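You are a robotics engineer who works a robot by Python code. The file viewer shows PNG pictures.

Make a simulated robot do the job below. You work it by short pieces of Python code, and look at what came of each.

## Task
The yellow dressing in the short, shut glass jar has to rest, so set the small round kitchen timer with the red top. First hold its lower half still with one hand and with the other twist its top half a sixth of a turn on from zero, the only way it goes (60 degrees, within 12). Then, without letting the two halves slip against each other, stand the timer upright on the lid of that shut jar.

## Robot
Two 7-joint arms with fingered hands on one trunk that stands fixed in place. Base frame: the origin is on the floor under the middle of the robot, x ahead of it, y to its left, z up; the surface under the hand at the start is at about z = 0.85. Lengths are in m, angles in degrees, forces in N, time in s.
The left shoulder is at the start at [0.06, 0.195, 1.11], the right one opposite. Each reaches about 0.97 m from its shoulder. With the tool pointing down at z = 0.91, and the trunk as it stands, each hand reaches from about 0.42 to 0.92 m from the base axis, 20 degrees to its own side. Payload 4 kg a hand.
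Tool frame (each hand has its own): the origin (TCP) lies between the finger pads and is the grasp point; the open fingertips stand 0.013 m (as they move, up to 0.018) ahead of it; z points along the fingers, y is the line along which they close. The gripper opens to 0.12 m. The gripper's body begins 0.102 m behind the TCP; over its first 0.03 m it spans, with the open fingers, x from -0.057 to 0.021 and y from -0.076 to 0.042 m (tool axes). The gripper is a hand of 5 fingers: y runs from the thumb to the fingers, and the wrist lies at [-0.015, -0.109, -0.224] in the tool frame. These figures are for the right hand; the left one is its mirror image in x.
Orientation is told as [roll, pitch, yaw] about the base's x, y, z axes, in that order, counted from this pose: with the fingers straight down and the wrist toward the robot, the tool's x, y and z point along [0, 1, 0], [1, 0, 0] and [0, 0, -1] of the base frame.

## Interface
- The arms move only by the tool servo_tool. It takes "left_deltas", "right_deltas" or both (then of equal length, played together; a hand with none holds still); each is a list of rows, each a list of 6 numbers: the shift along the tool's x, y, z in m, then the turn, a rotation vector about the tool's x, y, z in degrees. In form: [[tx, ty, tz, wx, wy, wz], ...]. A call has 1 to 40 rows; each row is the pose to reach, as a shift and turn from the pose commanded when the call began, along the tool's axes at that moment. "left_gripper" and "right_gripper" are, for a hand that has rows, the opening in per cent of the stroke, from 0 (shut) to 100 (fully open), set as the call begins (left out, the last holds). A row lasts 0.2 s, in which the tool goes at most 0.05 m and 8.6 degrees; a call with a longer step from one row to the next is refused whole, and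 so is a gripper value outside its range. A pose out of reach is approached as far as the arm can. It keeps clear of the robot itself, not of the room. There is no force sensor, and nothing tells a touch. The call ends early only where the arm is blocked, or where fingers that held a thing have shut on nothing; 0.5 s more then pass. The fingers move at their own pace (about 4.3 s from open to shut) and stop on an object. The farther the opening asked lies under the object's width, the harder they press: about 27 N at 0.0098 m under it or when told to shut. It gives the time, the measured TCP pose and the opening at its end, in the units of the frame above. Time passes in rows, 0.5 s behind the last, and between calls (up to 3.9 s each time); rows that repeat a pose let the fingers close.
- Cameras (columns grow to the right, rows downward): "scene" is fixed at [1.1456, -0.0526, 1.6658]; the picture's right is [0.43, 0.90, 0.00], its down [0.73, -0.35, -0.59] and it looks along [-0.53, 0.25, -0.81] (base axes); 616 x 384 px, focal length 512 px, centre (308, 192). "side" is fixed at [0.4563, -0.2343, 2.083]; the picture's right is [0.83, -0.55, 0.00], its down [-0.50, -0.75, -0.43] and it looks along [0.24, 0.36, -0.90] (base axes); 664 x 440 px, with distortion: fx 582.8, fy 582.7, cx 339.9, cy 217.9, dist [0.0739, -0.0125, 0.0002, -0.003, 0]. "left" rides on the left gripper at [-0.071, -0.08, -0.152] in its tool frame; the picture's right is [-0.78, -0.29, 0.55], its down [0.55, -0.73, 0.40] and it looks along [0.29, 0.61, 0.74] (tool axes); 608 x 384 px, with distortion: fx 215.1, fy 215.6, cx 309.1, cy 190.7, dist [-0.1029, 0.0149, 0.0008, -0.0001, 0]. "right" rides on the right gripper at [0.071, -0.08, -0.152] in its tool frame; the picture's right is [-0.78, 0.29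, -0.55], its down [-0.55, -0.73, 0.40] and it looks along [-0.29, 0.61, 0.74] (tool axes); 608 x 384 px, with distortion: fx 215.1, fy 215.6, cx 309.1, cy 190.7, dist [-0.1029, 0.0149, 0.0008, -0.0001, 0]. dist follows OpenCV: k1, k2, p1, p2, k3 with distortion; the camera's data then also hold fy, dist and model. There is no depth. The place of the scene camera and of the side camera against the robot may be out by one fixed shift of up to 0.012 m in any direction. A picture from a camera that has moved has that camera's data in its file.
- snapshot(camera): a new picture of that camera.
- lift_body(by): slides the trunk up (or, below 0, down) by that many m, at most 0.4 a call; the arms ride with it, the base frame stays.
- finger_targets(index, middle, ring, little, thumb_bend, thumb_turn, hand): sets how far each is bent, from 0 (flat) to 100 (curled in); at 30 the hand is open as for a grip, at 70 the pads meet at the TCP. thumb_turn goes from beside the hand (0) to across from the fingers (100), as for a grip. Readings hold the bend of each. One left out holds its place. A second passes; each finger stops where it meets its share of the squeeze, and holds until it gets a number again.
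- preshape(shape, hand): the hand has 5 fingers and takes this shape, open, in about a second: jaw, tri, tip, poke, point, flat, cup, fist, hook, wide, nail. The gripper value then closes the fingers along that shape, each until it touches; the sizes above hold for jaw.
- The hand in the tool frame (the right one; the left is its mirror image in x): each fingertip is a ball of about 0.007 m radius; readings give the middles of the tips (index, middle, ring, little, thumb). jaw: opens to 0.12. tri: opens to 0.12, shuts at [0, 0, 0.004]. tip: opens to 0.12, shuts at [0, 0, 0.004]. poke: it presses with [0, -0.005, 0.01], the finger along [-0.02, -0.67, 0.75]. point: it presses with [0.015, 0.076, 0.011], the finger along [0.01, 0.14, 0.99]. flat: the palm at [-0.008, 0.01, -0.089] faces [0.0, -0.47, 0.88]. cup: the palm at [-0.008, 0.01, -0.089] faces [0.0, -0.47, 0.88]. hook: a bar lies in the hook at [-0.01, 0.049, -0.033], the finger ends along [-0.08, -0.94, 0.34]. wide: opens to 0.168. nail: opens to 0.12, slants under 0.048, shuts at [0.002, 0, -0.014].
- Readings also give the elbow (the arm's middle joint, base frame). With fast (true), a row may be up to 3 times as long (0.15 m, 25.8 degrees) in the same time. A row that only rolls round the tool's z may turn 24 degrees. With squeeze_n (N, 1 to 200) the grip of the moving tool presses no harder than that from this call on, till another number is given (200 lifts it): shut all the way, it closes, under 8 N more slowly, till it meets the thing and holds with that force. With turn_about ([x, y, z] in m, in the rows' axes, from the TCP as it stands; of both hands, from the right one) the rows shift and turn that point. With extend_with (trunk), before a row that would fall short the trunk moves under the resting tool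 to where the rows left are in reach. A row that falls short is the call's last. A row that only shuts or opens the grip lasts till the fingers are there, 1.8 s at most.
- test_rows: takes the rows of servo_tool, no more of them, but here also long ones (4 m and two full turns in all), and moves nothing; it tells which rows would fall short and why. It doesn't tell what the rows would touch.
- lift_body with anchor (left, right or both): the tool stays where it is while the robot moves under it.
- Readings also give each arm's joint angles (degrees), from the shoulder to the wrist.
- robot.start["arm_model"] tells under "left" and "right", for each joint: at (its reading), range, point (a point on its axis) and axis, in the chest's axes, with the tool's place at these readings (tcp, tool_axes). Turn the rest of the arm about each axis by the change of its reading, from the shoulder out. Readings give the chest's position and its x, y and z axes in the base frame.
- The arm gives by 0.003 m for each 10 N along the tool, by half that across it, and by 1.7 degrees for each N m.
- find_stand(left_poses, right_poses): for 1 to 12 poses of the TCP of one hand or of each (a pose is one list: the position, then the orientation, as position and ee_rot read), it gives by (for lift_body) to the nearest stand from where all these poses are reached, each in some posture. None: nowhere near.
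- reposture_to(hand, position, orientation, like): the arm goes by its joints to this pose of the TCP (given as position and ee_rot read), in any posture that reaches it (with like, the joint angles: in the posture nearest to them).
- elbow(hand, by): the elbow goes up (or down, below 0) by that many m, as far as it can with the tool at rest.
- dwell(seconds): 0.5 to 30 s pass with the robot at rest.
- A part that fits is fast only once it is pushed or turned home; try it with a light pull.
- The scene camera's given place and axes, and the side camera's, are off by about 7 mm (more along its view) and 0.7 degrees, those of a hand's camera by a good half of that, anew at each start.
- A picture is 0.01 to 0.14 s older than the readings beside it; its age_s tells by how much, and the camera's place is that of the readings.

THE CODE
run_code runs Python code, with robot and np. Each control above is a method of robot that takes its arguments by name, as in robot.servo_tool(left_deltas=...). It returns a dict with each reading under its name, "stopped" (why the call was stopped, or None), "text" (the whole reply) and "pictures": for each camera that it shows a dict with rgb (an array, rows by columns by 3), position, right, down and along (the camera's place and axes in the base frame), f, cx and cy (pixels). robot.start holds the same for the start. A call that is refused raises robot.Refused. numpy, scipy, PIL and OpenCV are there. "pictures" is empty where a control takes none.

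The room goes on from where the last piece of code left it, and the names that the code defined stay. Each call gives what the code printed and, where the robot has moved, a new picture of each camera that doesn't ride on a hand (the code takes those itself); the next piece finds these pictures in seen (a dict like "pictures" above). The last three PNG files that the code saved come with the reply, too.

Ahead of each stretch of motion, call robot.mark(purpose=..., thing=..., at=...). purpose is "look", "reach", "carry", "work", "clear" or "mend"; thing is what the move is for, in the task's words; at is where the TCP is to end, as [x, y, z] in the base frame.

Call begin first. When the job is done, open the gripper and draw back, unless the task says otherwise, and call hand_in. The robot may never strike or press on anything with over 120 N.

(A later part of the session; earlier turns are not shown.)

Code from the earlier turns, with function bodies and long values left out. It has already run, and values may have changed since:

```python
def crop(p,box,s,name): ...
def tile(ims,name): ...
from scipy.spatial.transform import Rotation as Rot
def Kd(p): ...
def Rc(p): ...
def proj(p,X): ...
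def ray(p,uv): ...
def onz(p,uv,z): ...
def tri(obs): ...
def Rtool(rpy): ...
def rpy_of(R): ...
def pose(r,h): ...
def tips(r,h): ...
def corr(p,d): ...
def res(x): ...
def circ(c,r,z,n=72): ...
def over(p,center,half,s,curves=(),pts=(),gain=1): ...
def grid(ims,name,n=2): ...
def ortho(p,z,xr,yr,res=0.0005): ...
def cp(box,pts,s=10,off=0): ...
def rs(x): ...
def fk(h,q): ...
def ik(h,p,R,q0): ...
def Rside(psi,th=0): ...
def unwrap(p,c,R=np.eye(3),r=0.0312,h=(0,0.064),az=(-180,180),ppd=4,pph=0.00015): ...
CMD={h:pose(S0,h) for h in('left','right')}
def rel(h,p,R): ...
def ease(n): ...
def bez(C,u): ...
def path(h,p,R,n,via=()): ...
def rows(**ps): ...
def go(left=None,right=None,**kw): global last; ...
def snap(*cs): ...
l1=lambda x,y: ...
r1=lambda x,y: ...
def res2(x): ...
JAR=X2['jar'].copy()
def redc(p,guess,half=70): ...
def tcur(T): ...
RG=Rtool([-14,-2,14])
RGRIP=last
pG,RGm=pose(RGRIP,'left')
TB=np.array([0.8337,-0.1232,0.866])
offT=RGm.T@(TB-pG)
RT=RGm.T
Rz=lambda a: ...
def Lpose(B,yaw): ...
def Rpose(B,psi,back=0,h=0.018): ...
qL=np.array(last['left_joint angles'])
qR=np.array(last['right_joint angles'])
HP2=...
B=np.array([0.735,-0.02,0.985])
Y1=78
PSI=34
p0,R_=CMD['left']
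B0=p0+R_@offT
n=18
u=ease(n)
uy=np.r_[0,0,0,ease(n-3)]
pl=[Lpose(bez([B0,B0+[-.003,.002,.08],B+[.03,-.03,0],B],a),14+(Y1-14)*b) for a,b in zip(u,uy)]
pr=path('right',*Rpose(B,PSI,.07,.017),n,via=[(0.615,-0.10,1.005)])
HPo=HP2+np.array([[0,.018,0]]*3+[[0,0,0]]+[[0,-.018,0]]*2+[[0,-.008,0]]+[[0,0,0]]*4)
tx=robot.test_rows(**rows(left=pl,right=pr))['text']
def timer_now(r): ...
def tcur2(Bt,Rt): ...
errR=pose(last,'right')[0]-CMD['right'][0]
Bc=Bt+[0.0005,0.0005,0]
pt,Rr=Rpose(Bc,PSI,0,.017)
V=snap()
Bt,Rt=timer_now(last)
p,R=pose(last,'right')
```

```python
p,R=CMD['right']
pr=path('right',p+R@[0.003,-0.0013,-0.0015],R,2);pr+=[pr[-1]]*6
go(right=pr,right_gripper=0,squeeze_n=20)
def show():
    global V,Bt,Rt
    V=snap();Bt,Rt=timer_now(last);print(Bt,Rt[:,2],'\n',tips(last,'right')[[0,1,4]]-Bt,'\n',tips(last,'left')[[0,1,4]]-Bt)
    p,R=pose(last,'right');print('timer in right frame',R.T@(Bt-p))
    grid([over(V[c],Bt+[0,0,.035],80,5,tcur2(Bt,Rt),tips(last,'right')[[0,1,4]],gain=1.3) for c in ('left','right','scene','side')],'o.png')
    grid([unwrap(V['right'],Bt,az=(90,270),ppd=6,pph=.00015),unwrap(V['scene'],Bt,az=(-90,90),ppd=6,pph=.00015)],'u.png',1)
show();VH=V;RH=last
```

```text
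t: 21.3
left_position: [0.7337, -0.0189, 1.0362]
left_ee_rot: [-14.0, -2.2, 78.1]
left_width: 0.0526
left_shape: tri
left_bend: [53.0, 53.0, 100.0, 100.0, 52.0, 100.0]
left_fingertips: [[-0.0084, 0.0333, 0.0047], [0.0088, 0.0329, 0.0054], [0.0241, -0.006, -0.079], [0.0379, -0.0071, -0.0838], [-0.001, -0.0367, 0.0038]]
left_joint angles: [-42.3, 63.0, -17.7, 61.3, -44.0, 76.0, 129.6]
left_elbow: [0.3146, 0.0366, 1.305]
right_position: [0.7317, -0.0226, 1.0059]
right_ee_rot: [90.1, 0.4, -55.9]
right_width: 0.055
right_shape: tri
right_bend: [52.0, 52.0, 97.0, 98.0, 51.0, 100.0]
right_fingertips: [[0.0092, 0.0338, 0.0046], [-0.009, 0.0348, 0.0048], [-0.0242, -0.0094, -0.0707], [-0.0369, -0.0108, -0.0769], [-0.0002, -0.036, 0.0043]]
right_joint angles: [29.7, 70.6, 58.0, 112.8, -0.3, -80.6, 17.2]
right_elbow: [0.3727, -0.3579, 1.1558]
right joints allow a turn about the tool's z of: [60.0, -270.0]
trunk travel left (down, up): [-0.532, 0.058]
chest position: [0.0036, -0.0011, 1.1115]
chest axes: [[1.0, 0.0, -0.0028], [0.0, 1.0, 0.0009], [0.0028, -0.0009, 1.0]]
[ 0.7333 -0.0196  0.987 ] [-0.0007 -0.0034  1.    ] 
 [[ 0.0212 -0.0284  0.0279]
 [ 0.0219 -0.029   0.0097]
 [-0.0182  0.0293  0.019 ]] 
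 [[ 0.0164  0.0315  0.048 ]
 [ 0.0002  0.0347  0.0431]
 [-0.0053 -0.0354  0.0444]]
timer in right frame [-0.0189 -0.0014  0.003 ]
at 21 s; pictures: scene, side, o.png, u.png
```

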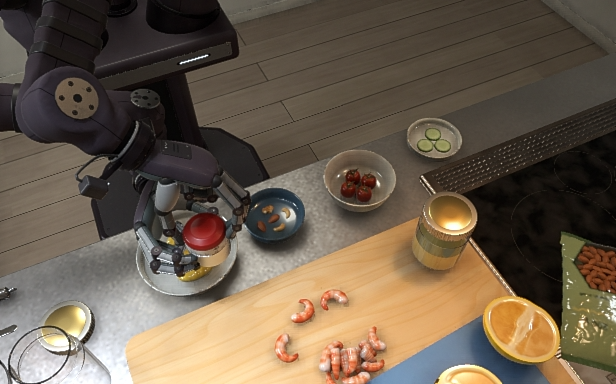

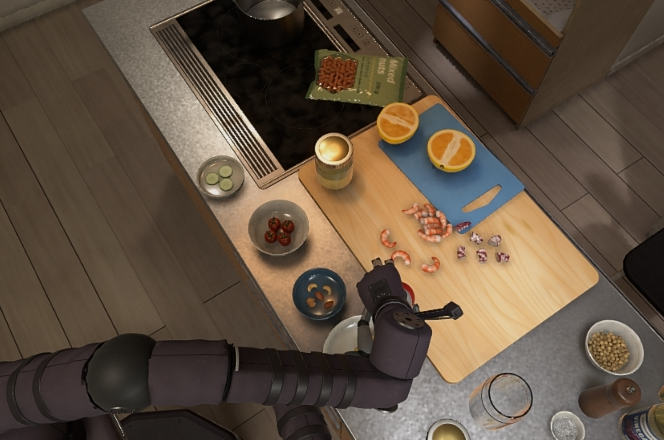

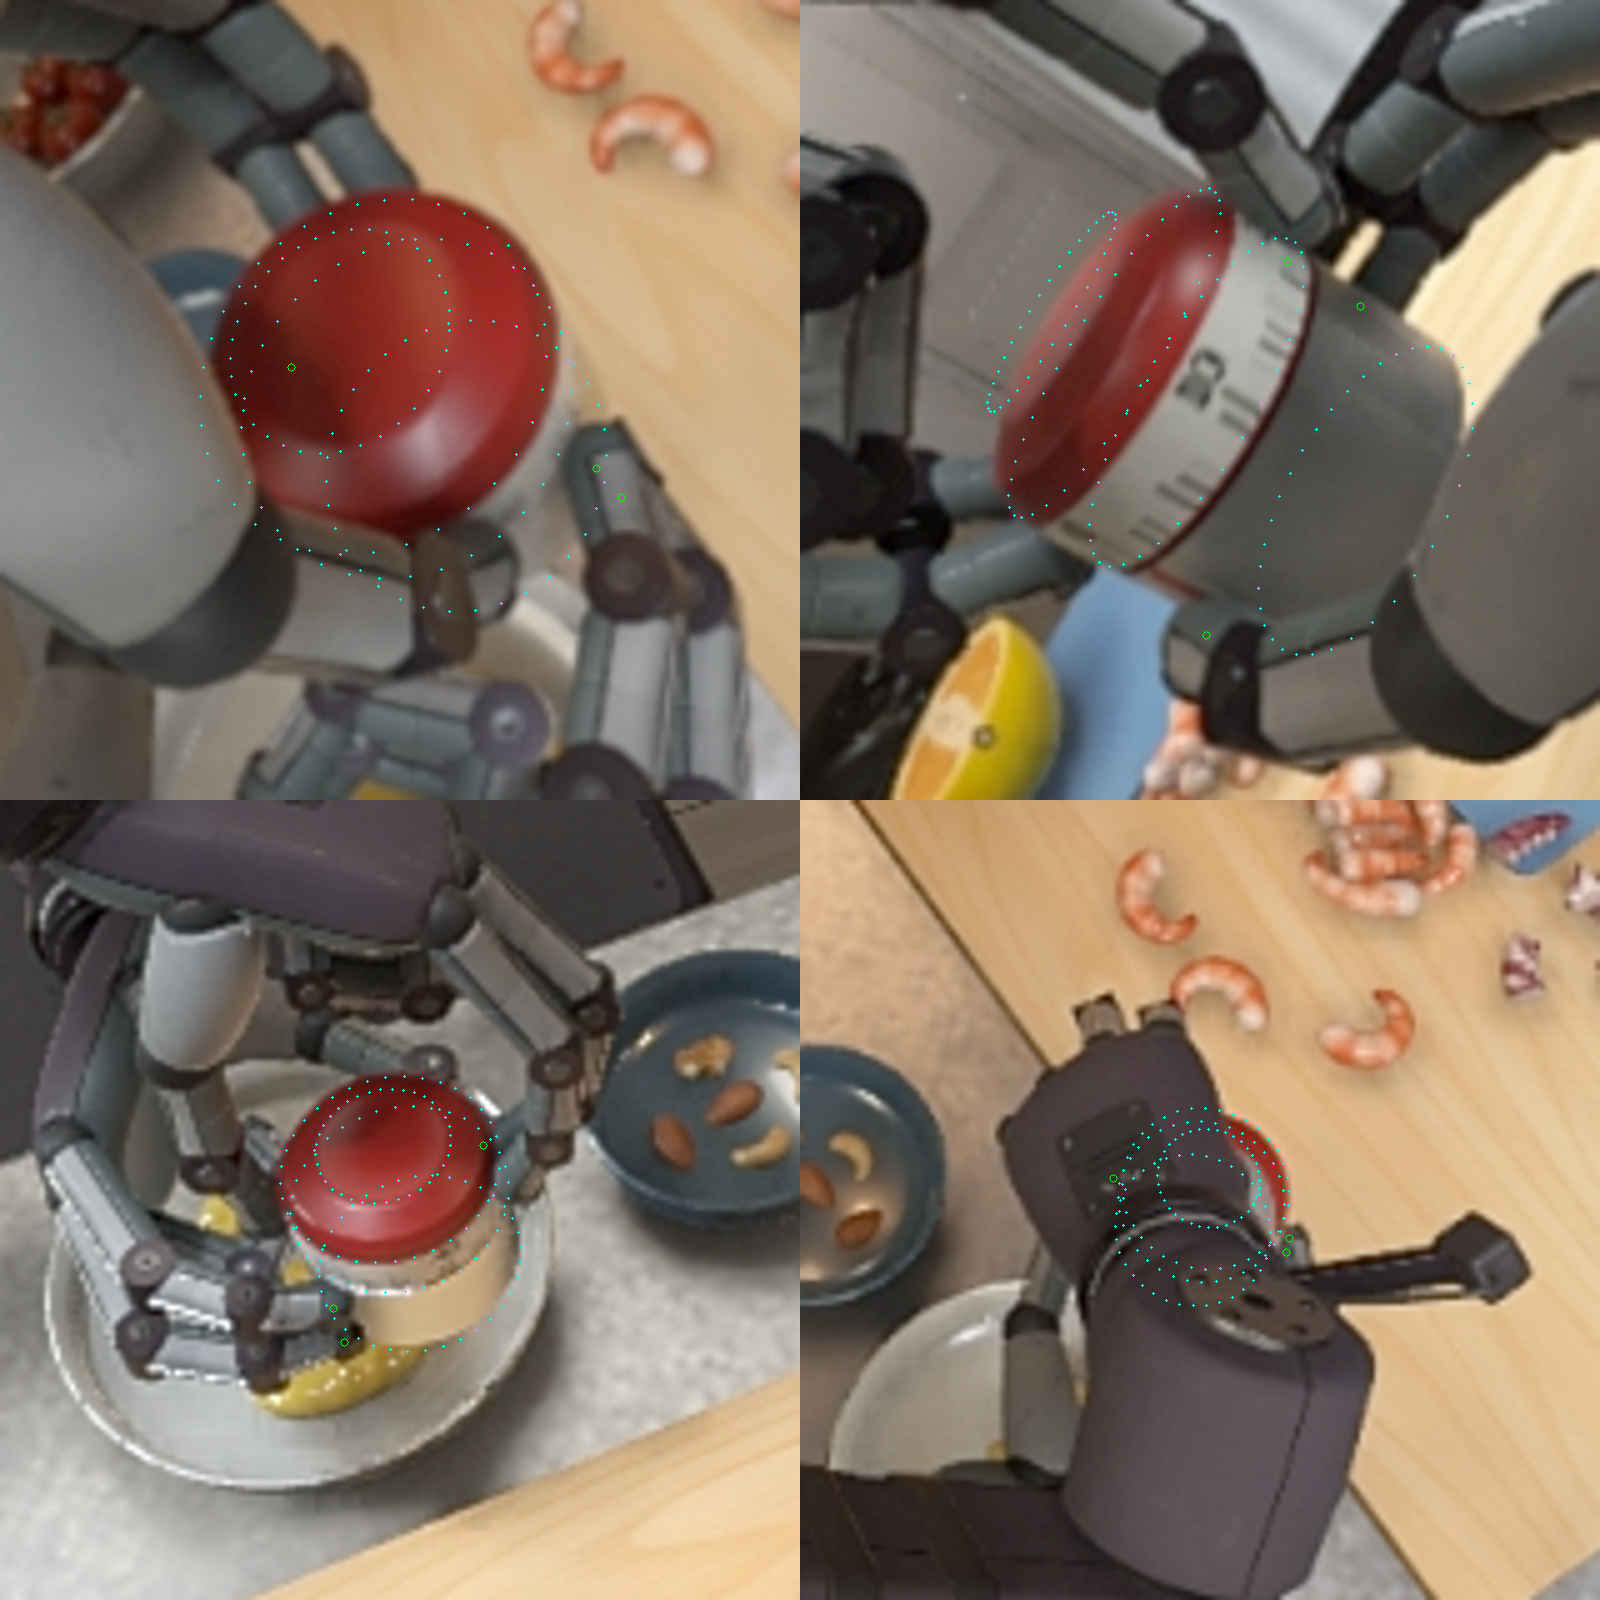

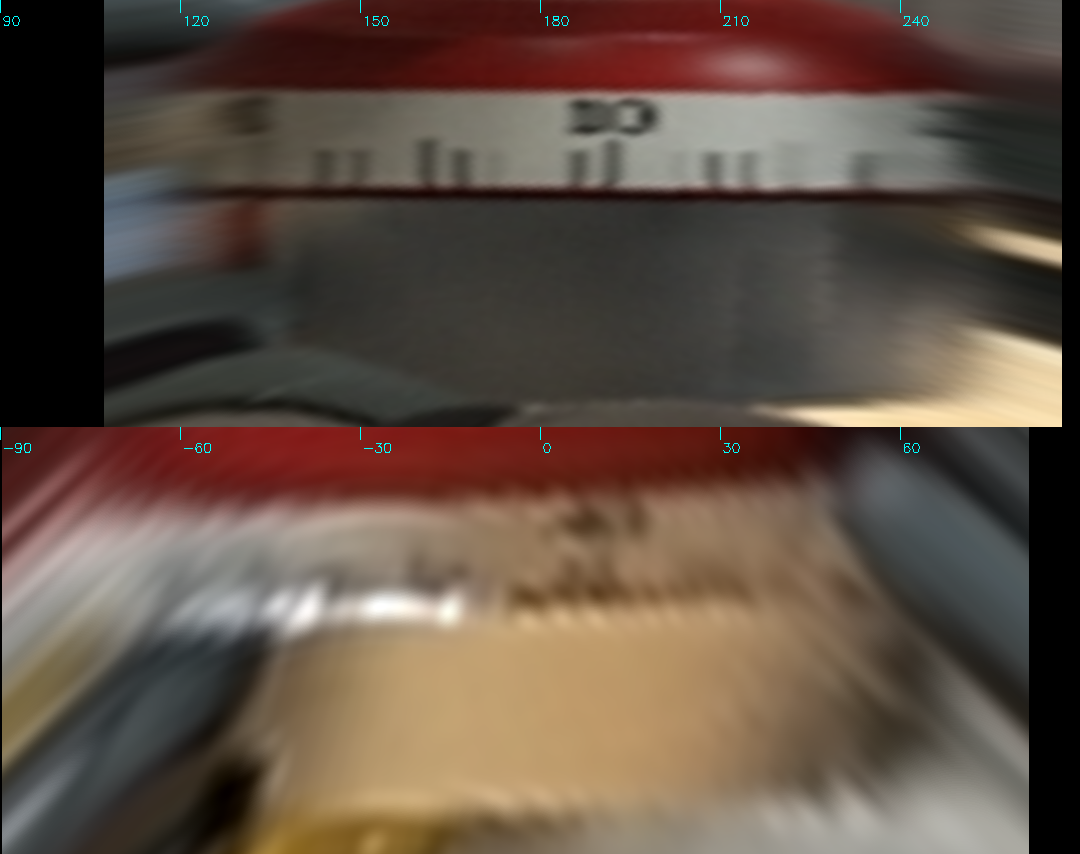

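```python
p0,R_=CMD['left'];ax=p0+R_@offT
pl=[(ax+Rz(-61*a)@(p0-ax),Rz(-61*a)@R_) for a in ease(15)]
tx=robot.test_rows(**rows(left=pl))['text'];assert tx.startswith('every row'),tx
robot.mark(purpose='work',thing='top half of the kitchen timer',at=pl[-1][0].tolist())
go(left=pl)
show()
```

```text
t: 24.7
left_position: [0.7359, -0.0189, 1.0364]
left_ee_rot: [-13.8, -2.0, 17.2]
left_width: 0.0522
left_shape: tri
left_bend: [53.0, 53.0, 100.0, 100.0, 52.0, 100.0]
left_fingertips: [[-0.0084, 0.0333, 0.0047], [0.0088, 0.0329, 0.0054], [0.0241, -0.006, -0.079], [0.0379, -0.0071, -0.0838], [-0.001, -0.0367, 0.0038]]
left_joint angles: [-33.8, 42.2, -12.9, 92.2, -61.2, 26.9, 92.1]
left_elbow: [0.2846, 0.1432, 1.3763]
right_position: [0.7306, -0.0205, 1.0061]
right_ee_rot: [90.1, 0.3, -55.9]
right_width: 0.0533
right_shape: tri
right_bend: [52.0, 52.0, 100.0, 100.0, 52.0, 100.0]
right_fingertips: [[0.0092, 0.0338, 0.0046], [-0.009, 0.0348, 0.0048], [-0.0237, -0.0072, -0.078], [-0.0377, -0.0085, -0.0839], [0.0009, -0.0369, 0.0039]]
right_joint angles: [29.6, 70.6, 58.0, 112.7, -0.2, -80.6, 17.1]
right_elbow: [0.3671, -0.3607, 1.1526]
left joints allow a turn about the tool's z of: [120.0, -70.0]
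trunk travel left (down, up): [-0.532, 0.058]
chest position: [0.003, 0.0002, 1.1103]
chest axes: [[1.0, 0.0, -0.0027], [0.0, 1.0, 0.0005], [0.0027, -0.0005, 1.0]]
[ 0.7349 -0.0188  0.9872] [ 0.001  -0.0033  1.    ] 
 [[ 0.0185 -0.0272  0.0279]
 [ 0.0192 -0.0278  0.0097]
 [-0.0217  0.031   0.02  ]] 
 [[ 0.0357  0.0009  0.0478]
 [ 0.0306  0.0166  0.043 ]
 [-0.0333 -0.0127  0.0445]]
timer in right frame [-0.0189  0.0011  0.0044]
at 25 s; pictures: scene, side, o.png, u.png
```

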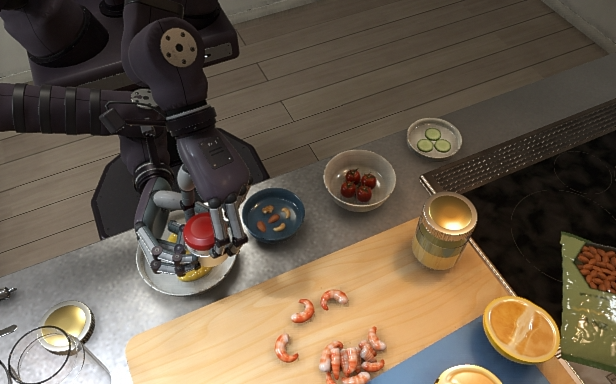

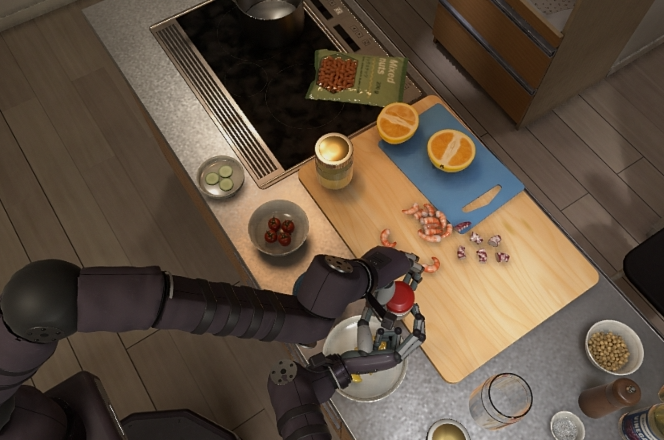

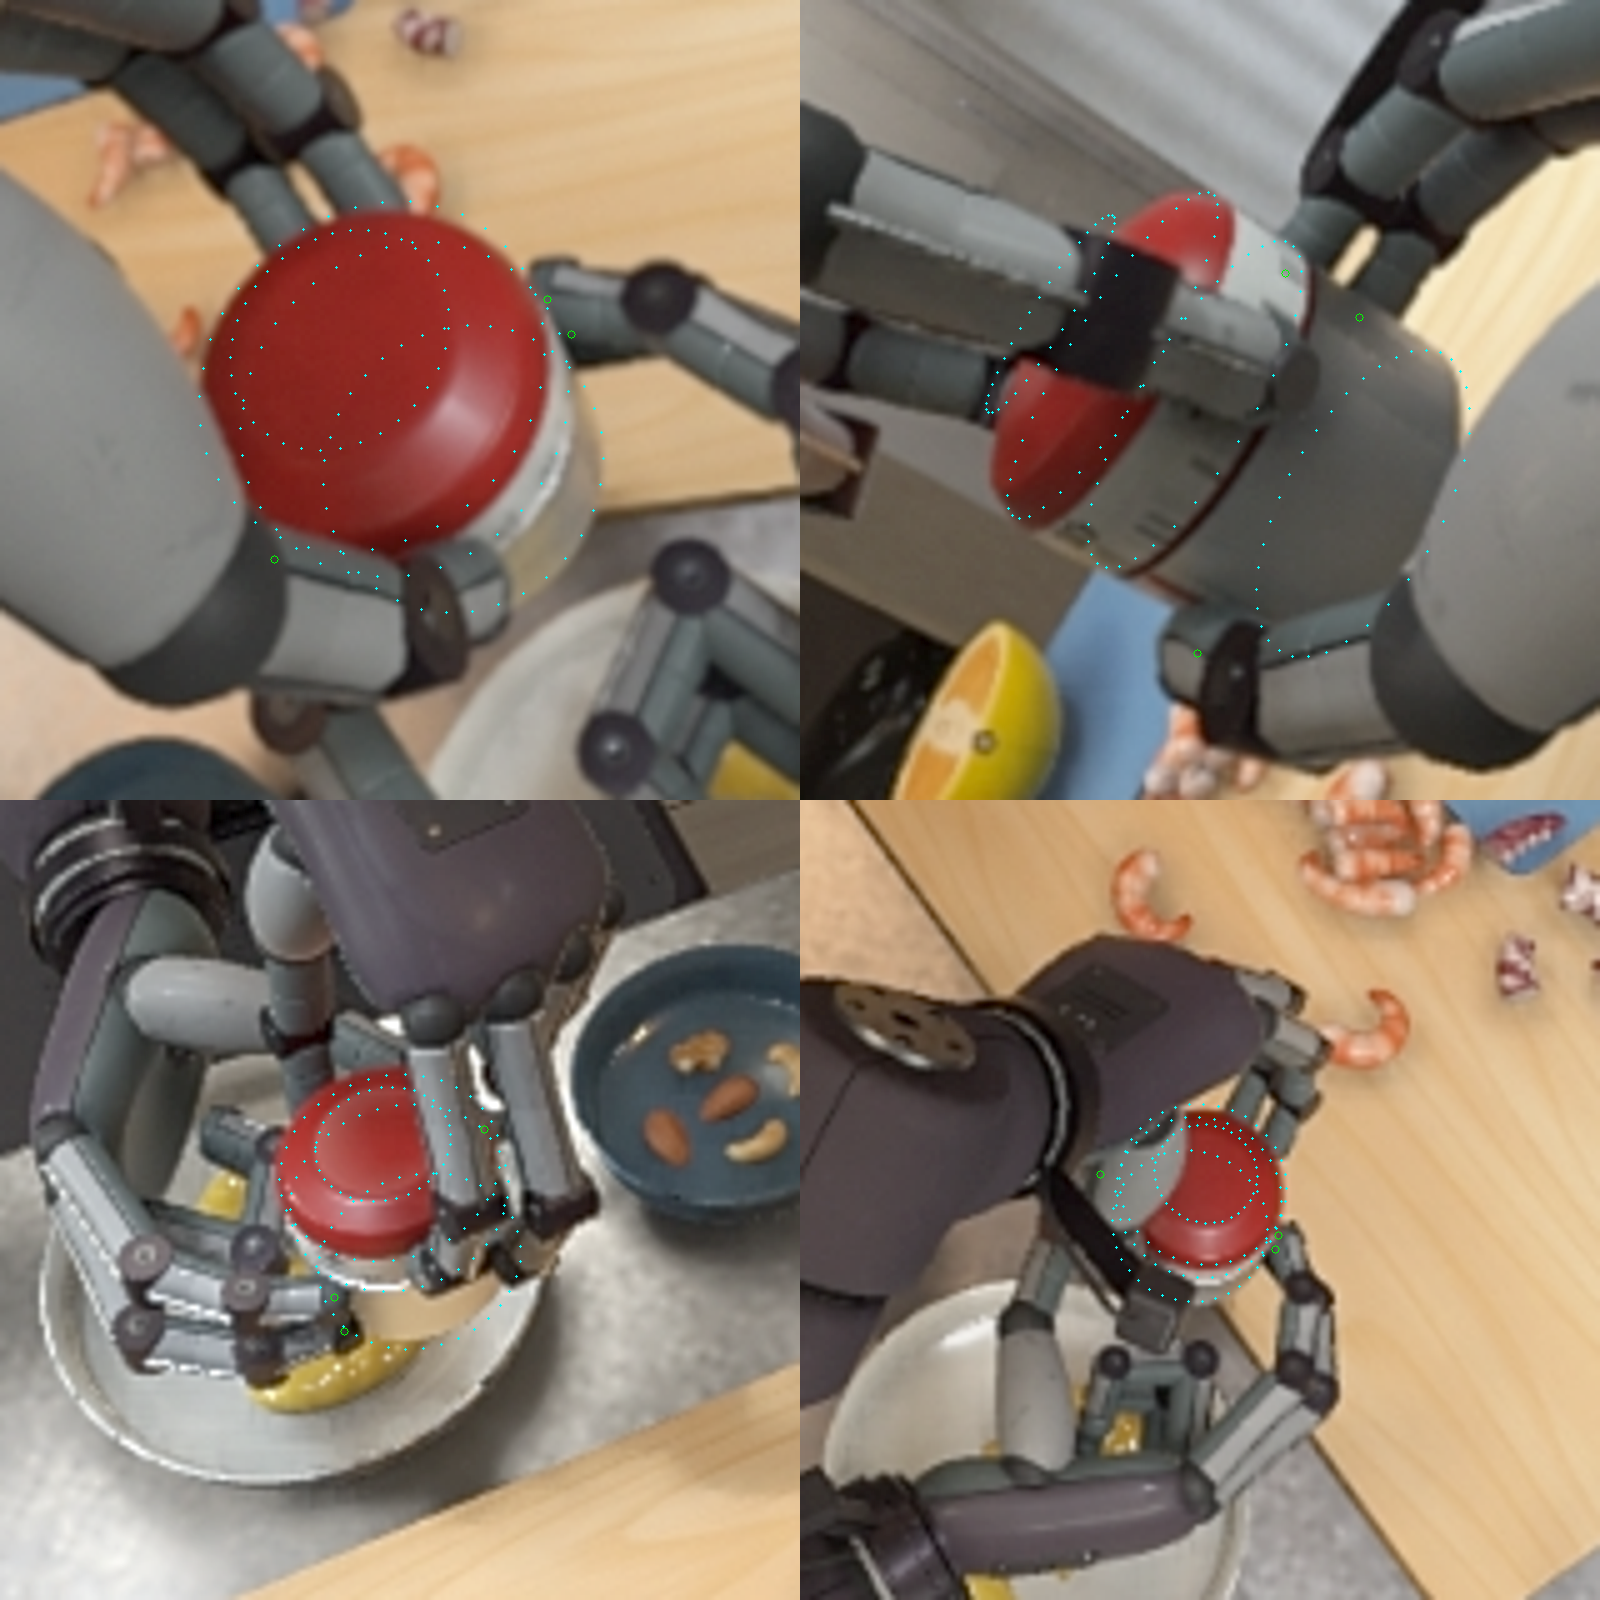

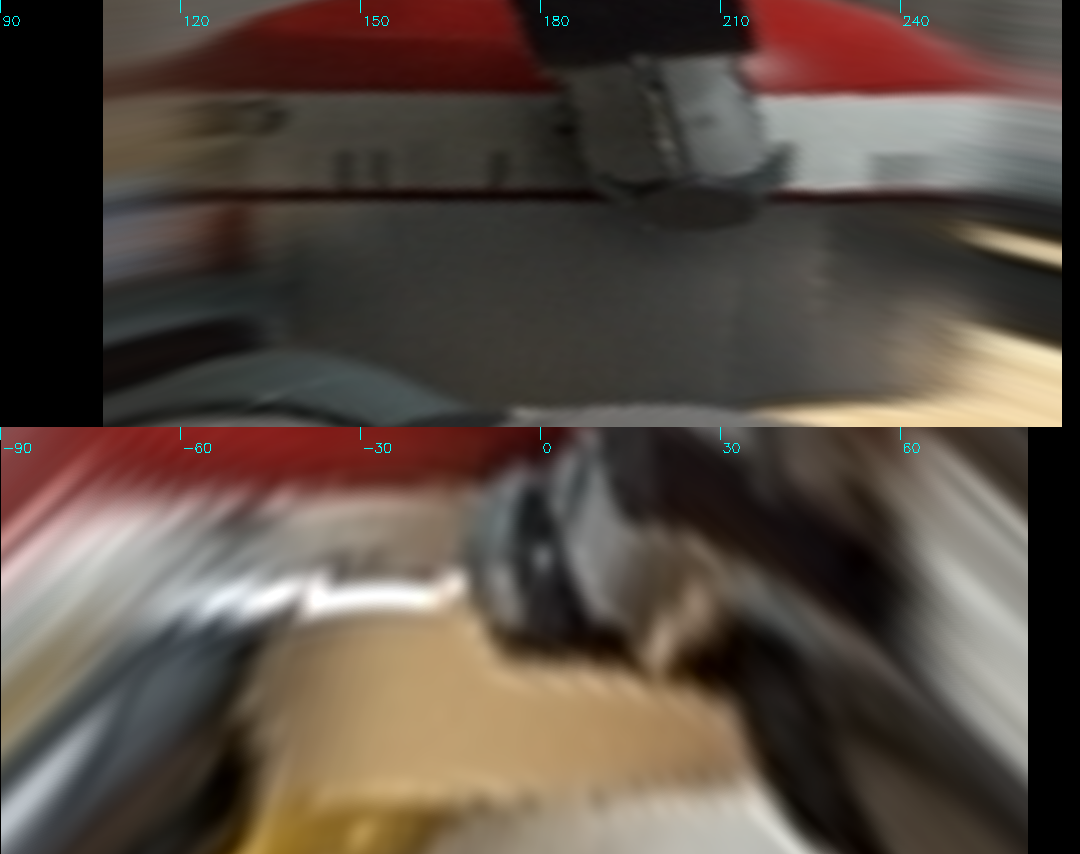

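```python
p,R=CMD['right'];pe=p-R[:,2]*0.09
pr=[CMD['right']]*5+path('right',pe,R,7)
tx=robot.test_rows(**rows(right=pr))['text'];assert tx.startswith('every row'),tx
robot.mark(purpose='clear',thing='lower half of the kitchen timer',at=pe.tolist())
go(right=pr,right_gripper=85)
show()
grid([over(V[c],JAR,45,7,[circ(JAR,.0415,JAR[2])]) for c in ('scene','side')],'j.png')
```

```text
t: 28.4
left_position: [0.7362, -0.0191, 1.0362]
left_ee_rot: [-13.8, -2.1, 17.2]
left_width: 0.0522
left_shape: tri
left_bend: [53.0, 53.0, 100.0, 100.0, 52.0, 100.0]
left_fingertips: [[-0.0084, 0.0333, 0.0047], [0.0088, 0.0329, 0.0054], [0.0241, -0.006, -0.079], [0.0379, -0.0071, -0.0838], [-0.001, -0.0367, 0.0038]]
left_joint angles: [-33.8, 42.3, -13.1, 92.2, -61.4, 26.6, 92.3]
left_elbow: [0.283, 0.1479, 1.3823]
right_position: [0.656, -0.0724, 1.0073]
right_ee_rot: [90.1, 0.3, -55.9]
right_width: 0.0988
right_shape: tri
right_bend: [36.0, 36.0, 95.0, 96.0, 38.0, 98.0]
right_fingertips: [[0.0086, 0.0581, 0.0038], [-0.0086, 0.0578, 0.0048], [-0.0238, -0.0094, -0.0666], [-0.037, -0.0101, -0.0732], [0.0016, -0.0594, 0.0027]]
right_joint angles: [39.0, 64.4, 58.3, 129.5, -1.7, -86.7, 20.2]
right_elbow: [0.3355, -0.4111, 1.1766]
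right joints allow a turn about the tool's z of: [220.0, -300.0]
trunk travel left (down, up): [-0.532, 0.058]
chest position: [0.0028, -0.0, 1.1106]
chest axes: [[1.0, 0.0, -0.0025], [0.0, 1.0, 0.0007], [0.0025, -0.0007, 1.0]]
[ 0.7352 -0.019   0.987 ] [-0.0006 -0.0038  1.    ] 
 [[-0.0435 -0.0995  0.0286]
 [-0.0429 -0.0986  0.0114]
 [-0.1103 -0.0027  0.0222]] 
 [[ 0.0356  0.0009  0.0479]
 [ 0.0305  0.0166  0.0431]
 [-0.0334 -0.0127  0.0444]]
timer in right frame [-0.0205  0.0003  0.0955]
at 28 s; pictures: scene, side, o.png, u.png, j.png
```

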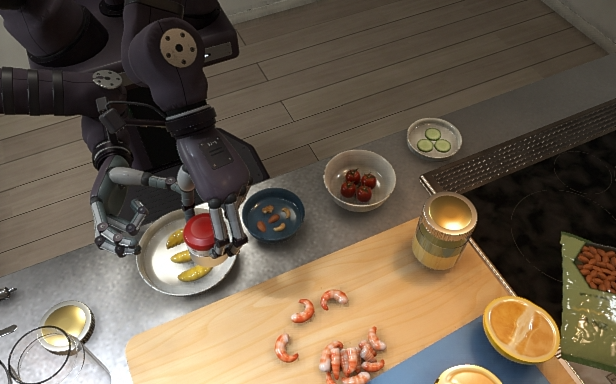

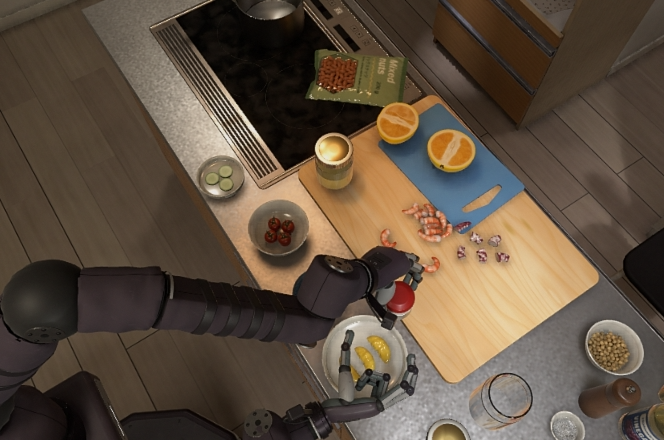

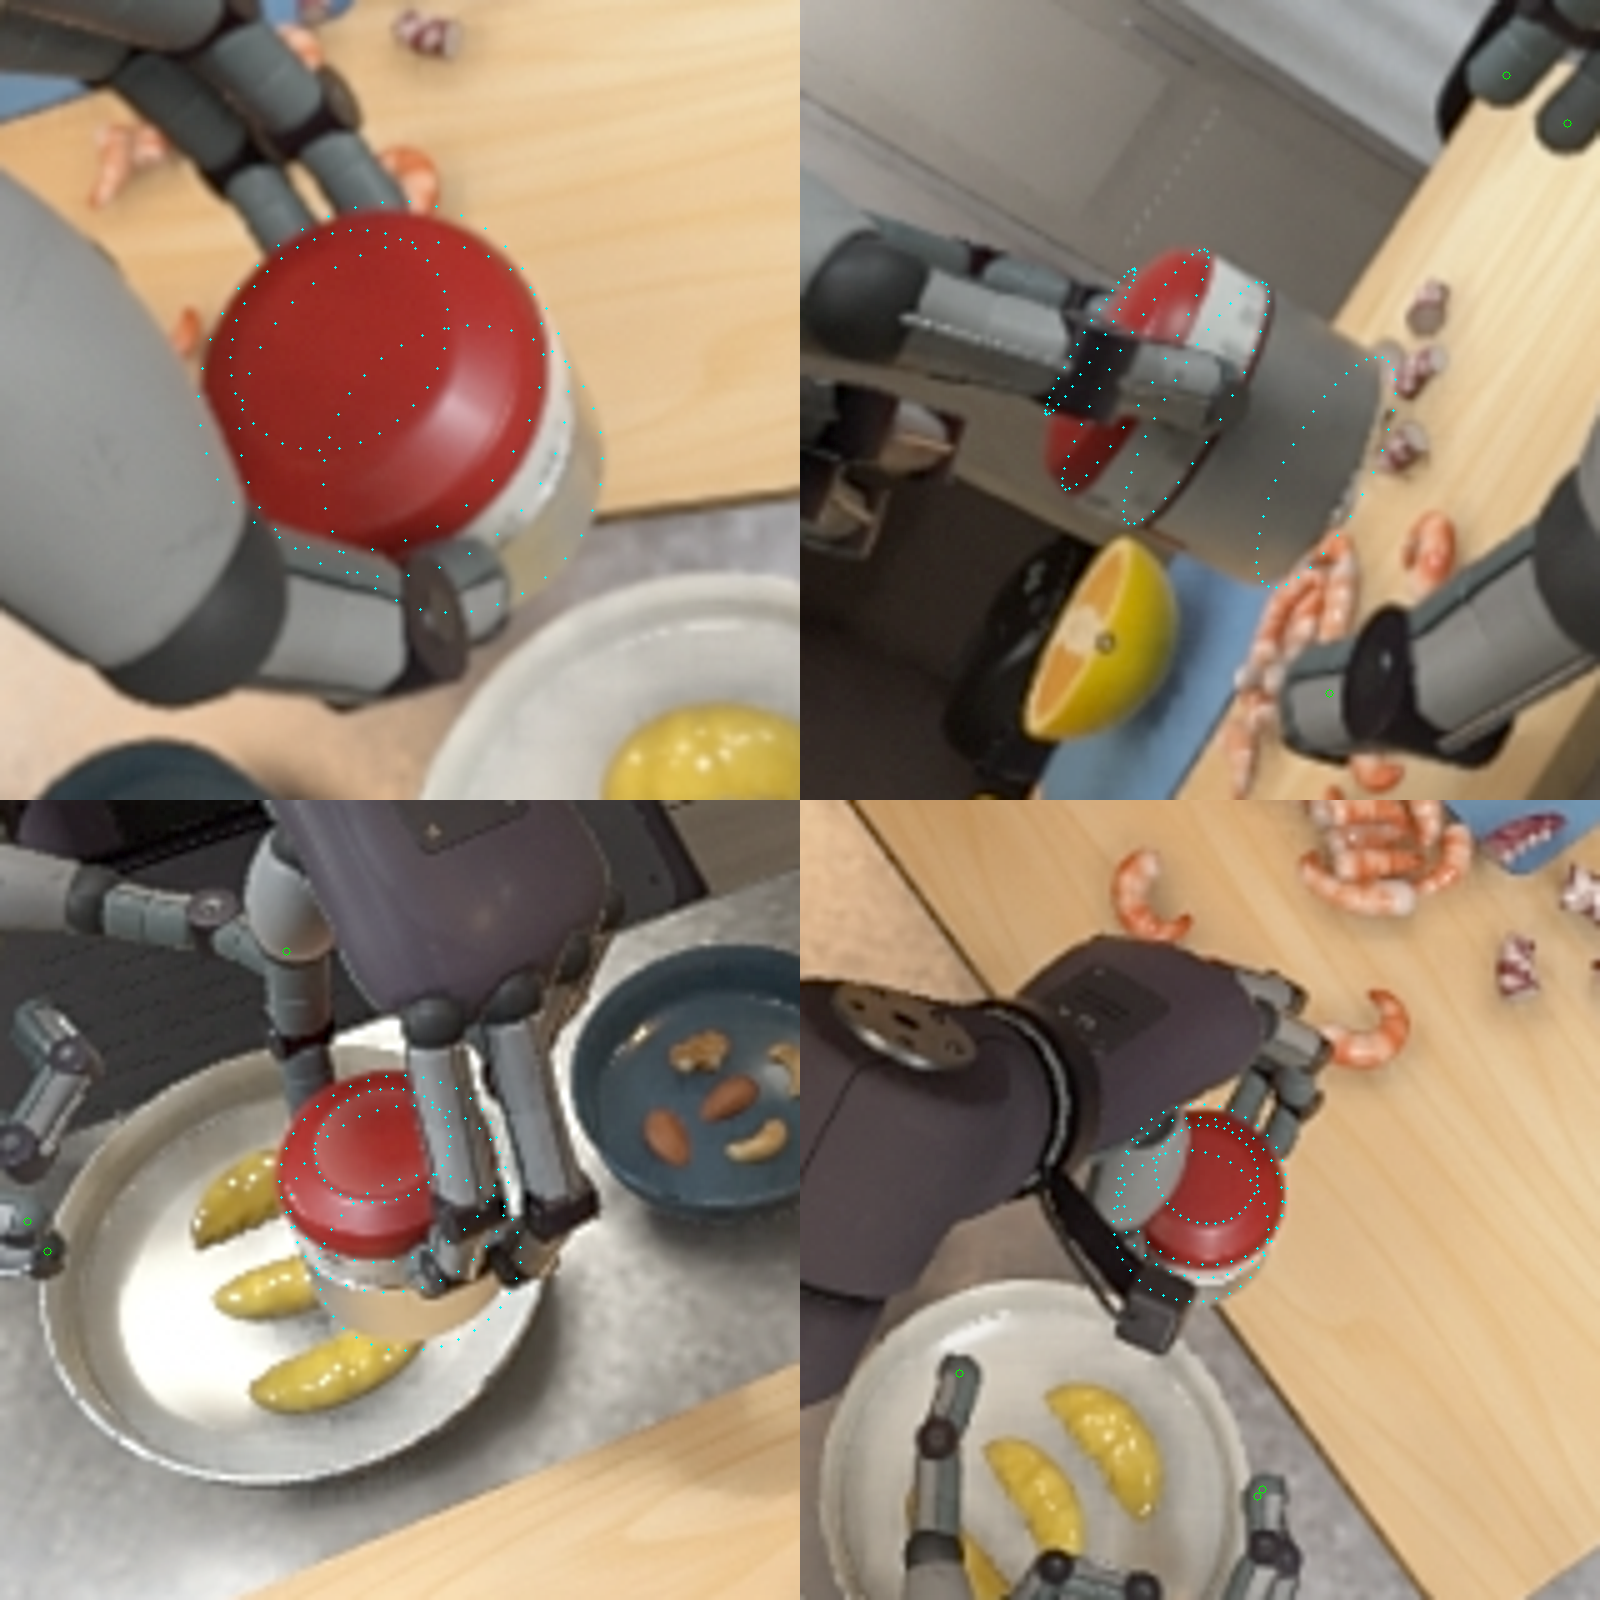

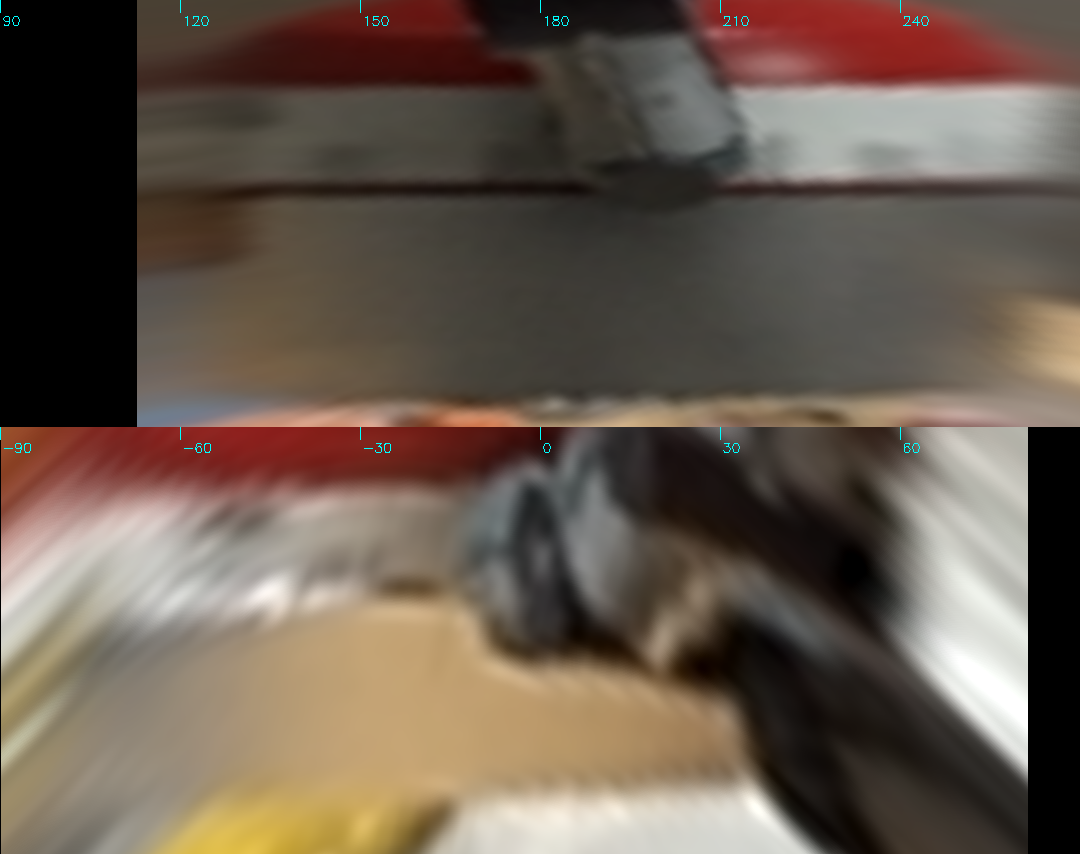

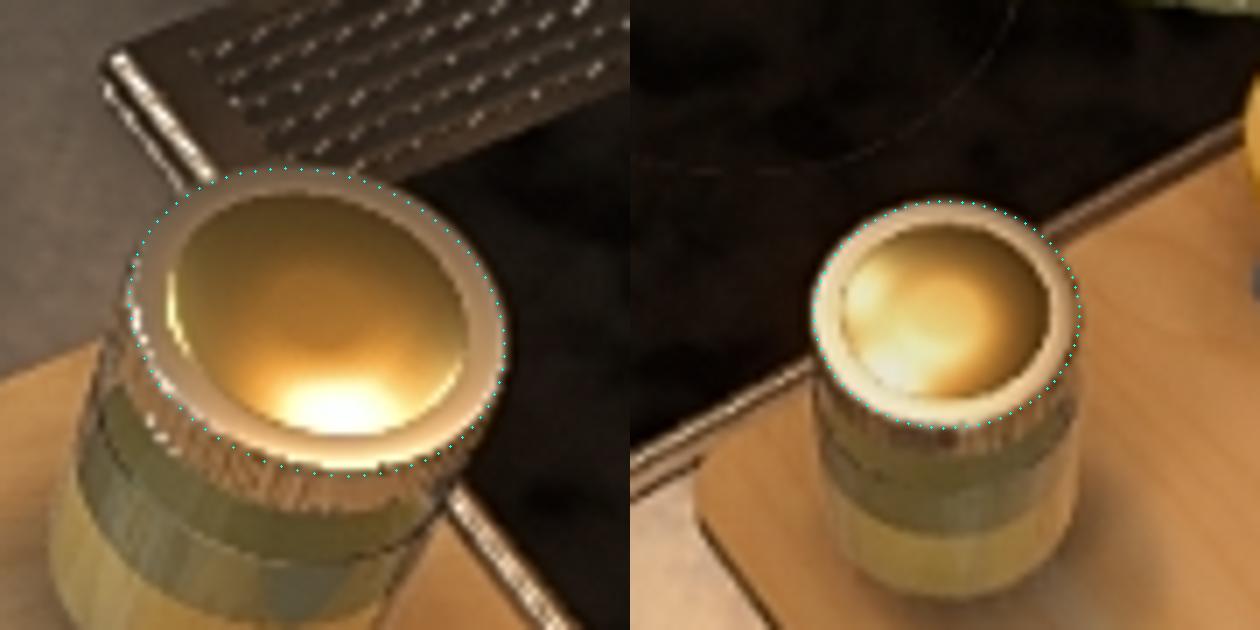

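```python
p0,R_=CMD['left'];B0=p0+R_@offT;Bj=JAR+[0.001,0.001,0.022]
pl=[Lpose(bez([B0,B0+[.025,.08,.045],Bj+[-.01,-.04,.04],Bj],a),17+11*a) for a in ease(20)]
tx=robot.test_rows(**rows(left=pl))['text'];assert tx.startswith('every row'),tx
robot.mark(purpose='carry',thing='kitchen timer, onto the lid of the shut jar',at=Lpose(JAR,28)[0].tolist())
go(left=pl)
V=snap();Bt,Rt=timer_now(last);print(Bt,Rt[:,2],JAR)
grid([over(V[c],JAR+[0,0,.03],h,800//(2*h),tcur2(Bt,Rt)+[circ(JAR,.0415,JAR[2])],gain=1.3) for c,h in (('left',80),('right',50),('scene',50),('side',50))],'o.png')
```

```text
t: 33.4
left_position: [0.8302, 0.3449, 1.0566]
left_ee_rot: [-14.2, -2.0, 27.7]
left_width: 0.0522
left_shape: tri
left_bend: [53.0, 53.0, 100.0, 100.0, 52.0, 100.0]
left_fingertips: [[-0.0084, 0.0333, 0.0047], [0.0088, 0.0329, 0.0054], [0.0241, -0.006, -0.079], [0.0379, -0.0071, -0.0838], [-0.0011, -0.0376, 0.0044]]
left_joint angles: [6.5, 44.7, 5.2, 61.0, -40.9, 35.7, 46.0]
left_elbow: [0.3313, 0.2986, 1.3121]
right_position: [0.6562, -0.0712, 1.0067]
right_ee_rot: [90.1, 0.3, -55.9]
right_width: 0.0988
right_shape: tri
right_bend: [36.0, 36.0, 95.0, 96.0, 38.0, 98.0]
right_fingertips: [[0.0086, 0.0581, 0.0038], [-0.0086, 0.0578, 0.0048], [-0.0238, -0.0094, -0.0666], [-0.037, -0.0101, -0.0732], [0.0016, -0.0594, 0.0027]]
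right_joint angles: [39.0, 64.3, 58.3, 129.5, -1.7, -86.8, 20.2]
right_elbow: [0.3355, -0.4111, 1.1766]
left joints allow a turn about the tool's z of: [60.0, -40.0]
trunk travel left (down, up): [-0.532, 0.058]
chest position: [0.0038, 0.0008, 1.1104]
chest axes: [[1.0, 0.0, -0.0028], [0.0, 1.0, -0.0002], [0.0028, 0.0002, 1.0]]
[0.8293 0.3445 1.0074] [-0.0016  0.0031  1.    ] [0.8296 0.342  0.9848]
at 33 s; pictures: scene, side, o.png
```

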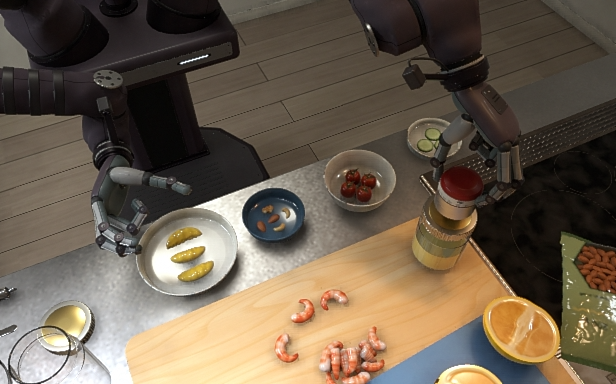

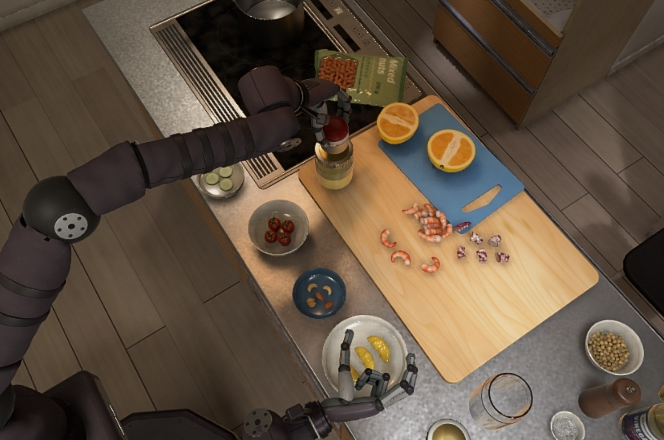

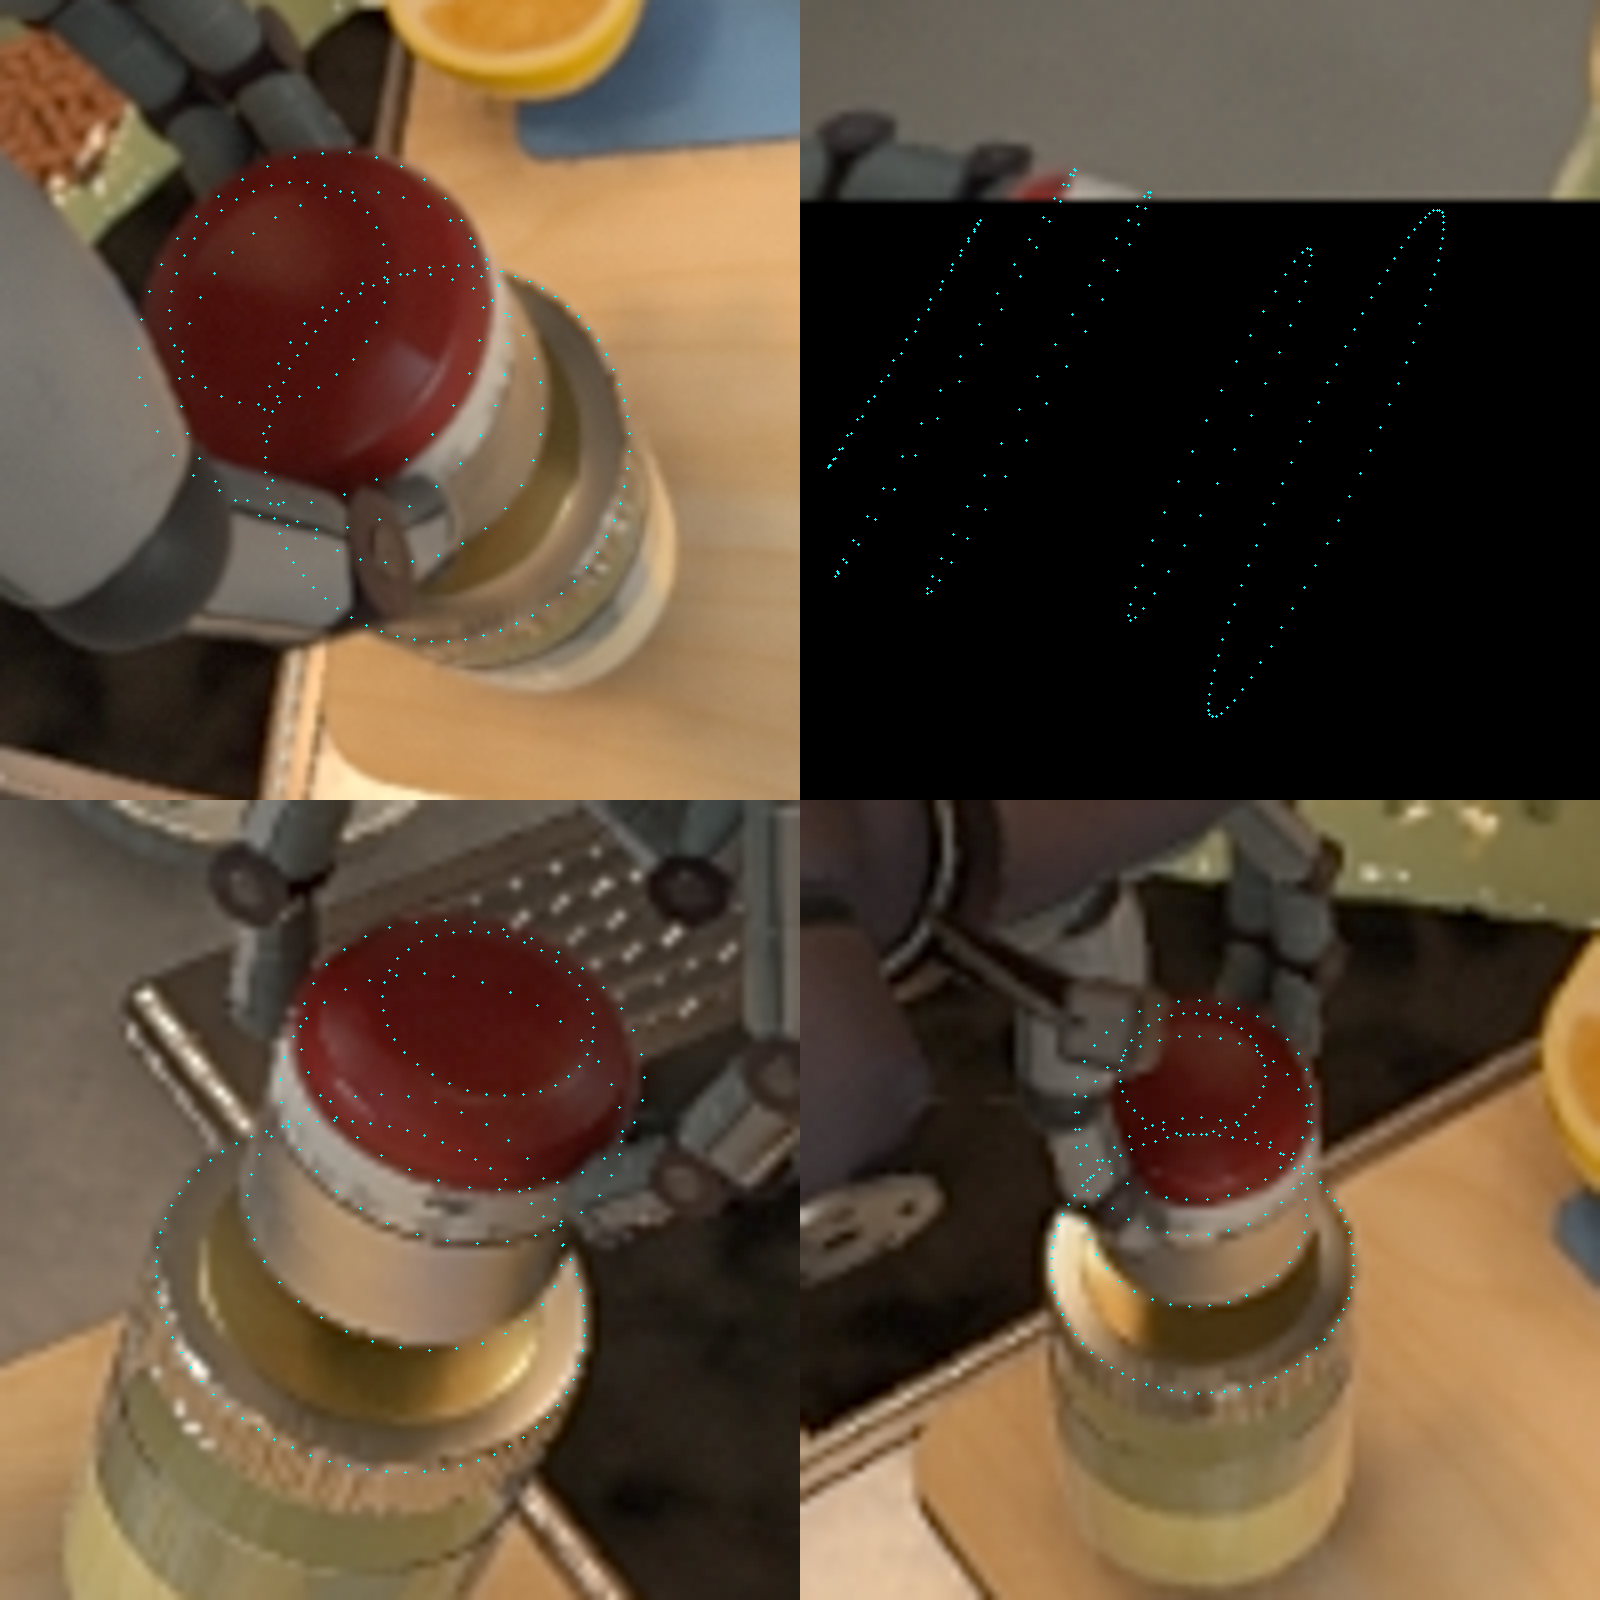

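```python
p0,R_=CMD['left']
go(left=path('left',p0+[0.0003,-0.001,-0.0235],R_,7))
V=snap();Bt,Rt=timer_now(last);print(Bt,Rt[:,2],JAR)
grid([over(V[c],JAR+[0,0,.03],h,800//(2*h),cv,gain=1.3) for c,h,cv in (('left',80,tcur2(Bt,Rt)+[circ(JAR,.0415,JAR[2])]),('scene',50,[]),('scene',50,tcur(JAR)),('side',50,tcur(JAR)))],'o.png')
```

```text
t: 35.0
left_position: [0.8319, 0.3425, 1.0347]
left_ee_rot: [-14.2, -2.0, 27.7]
left_width: 0.0522
left_shape: tri
left_bend: [52.0, 52.0, 100.0, 100.0, 52.0, 100.0]
left_fingertips: [[-0.0084, 0.0333, 0.0047], [0.0089, 0.0338, 0.005], [0.0241, -0.006, -0.079], [0.0379, -0.0071, -0.0838], [0.0005, -0.0352, 0.0042]]
left_joint angles: [6.2, 45.5, 3.5, 63.0, -41.3, 32.6, 47.6]
left_elbow: [0.3387, 0.2977, 1.3042]
right_position: [0.6562, -0.0712, 1.0067]
right_ee_rot: [90.1, 0.3, -55.9]
right_width: 0.0988
right_shape: tri
right_bend: [36.0, 36.0, 95.0, 96.0, 38.0, 98.0]
right_fingertips: [[0.0086, 0.0581, 0.0038], [-0.0086, 0.0578, 0.0048], [-0.0238, -0.0094, -0.0666], [-0.037, -0.0101, -0.0732], [0.0016, -0.0594, 0.0027]]
right_joint angles: [39.0, 64.3, 58.3, 129.5, -1.7, -86.8, 20.2]
right_elbow: [0.3355, -0.4111, 1.1766]
left joints allow a turn about the tool's z of: [60.0, -40.0]
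trunk travel left (down, up): [-0.532, 0.058]
chest position: [0.0038, 0.0008, 1.1104]
chest axes: [[1.0, 0.0, -0.0028], [0.0, 1.0, -0.0002], [0.0028, 0.0002, 1.0]]
[0.831  0.3421 0.9855] [-0.0016  0.0031  1.    ] [0.8296 0.342  0.9848]
at 35 s; pictures: scene, side, o.png
```

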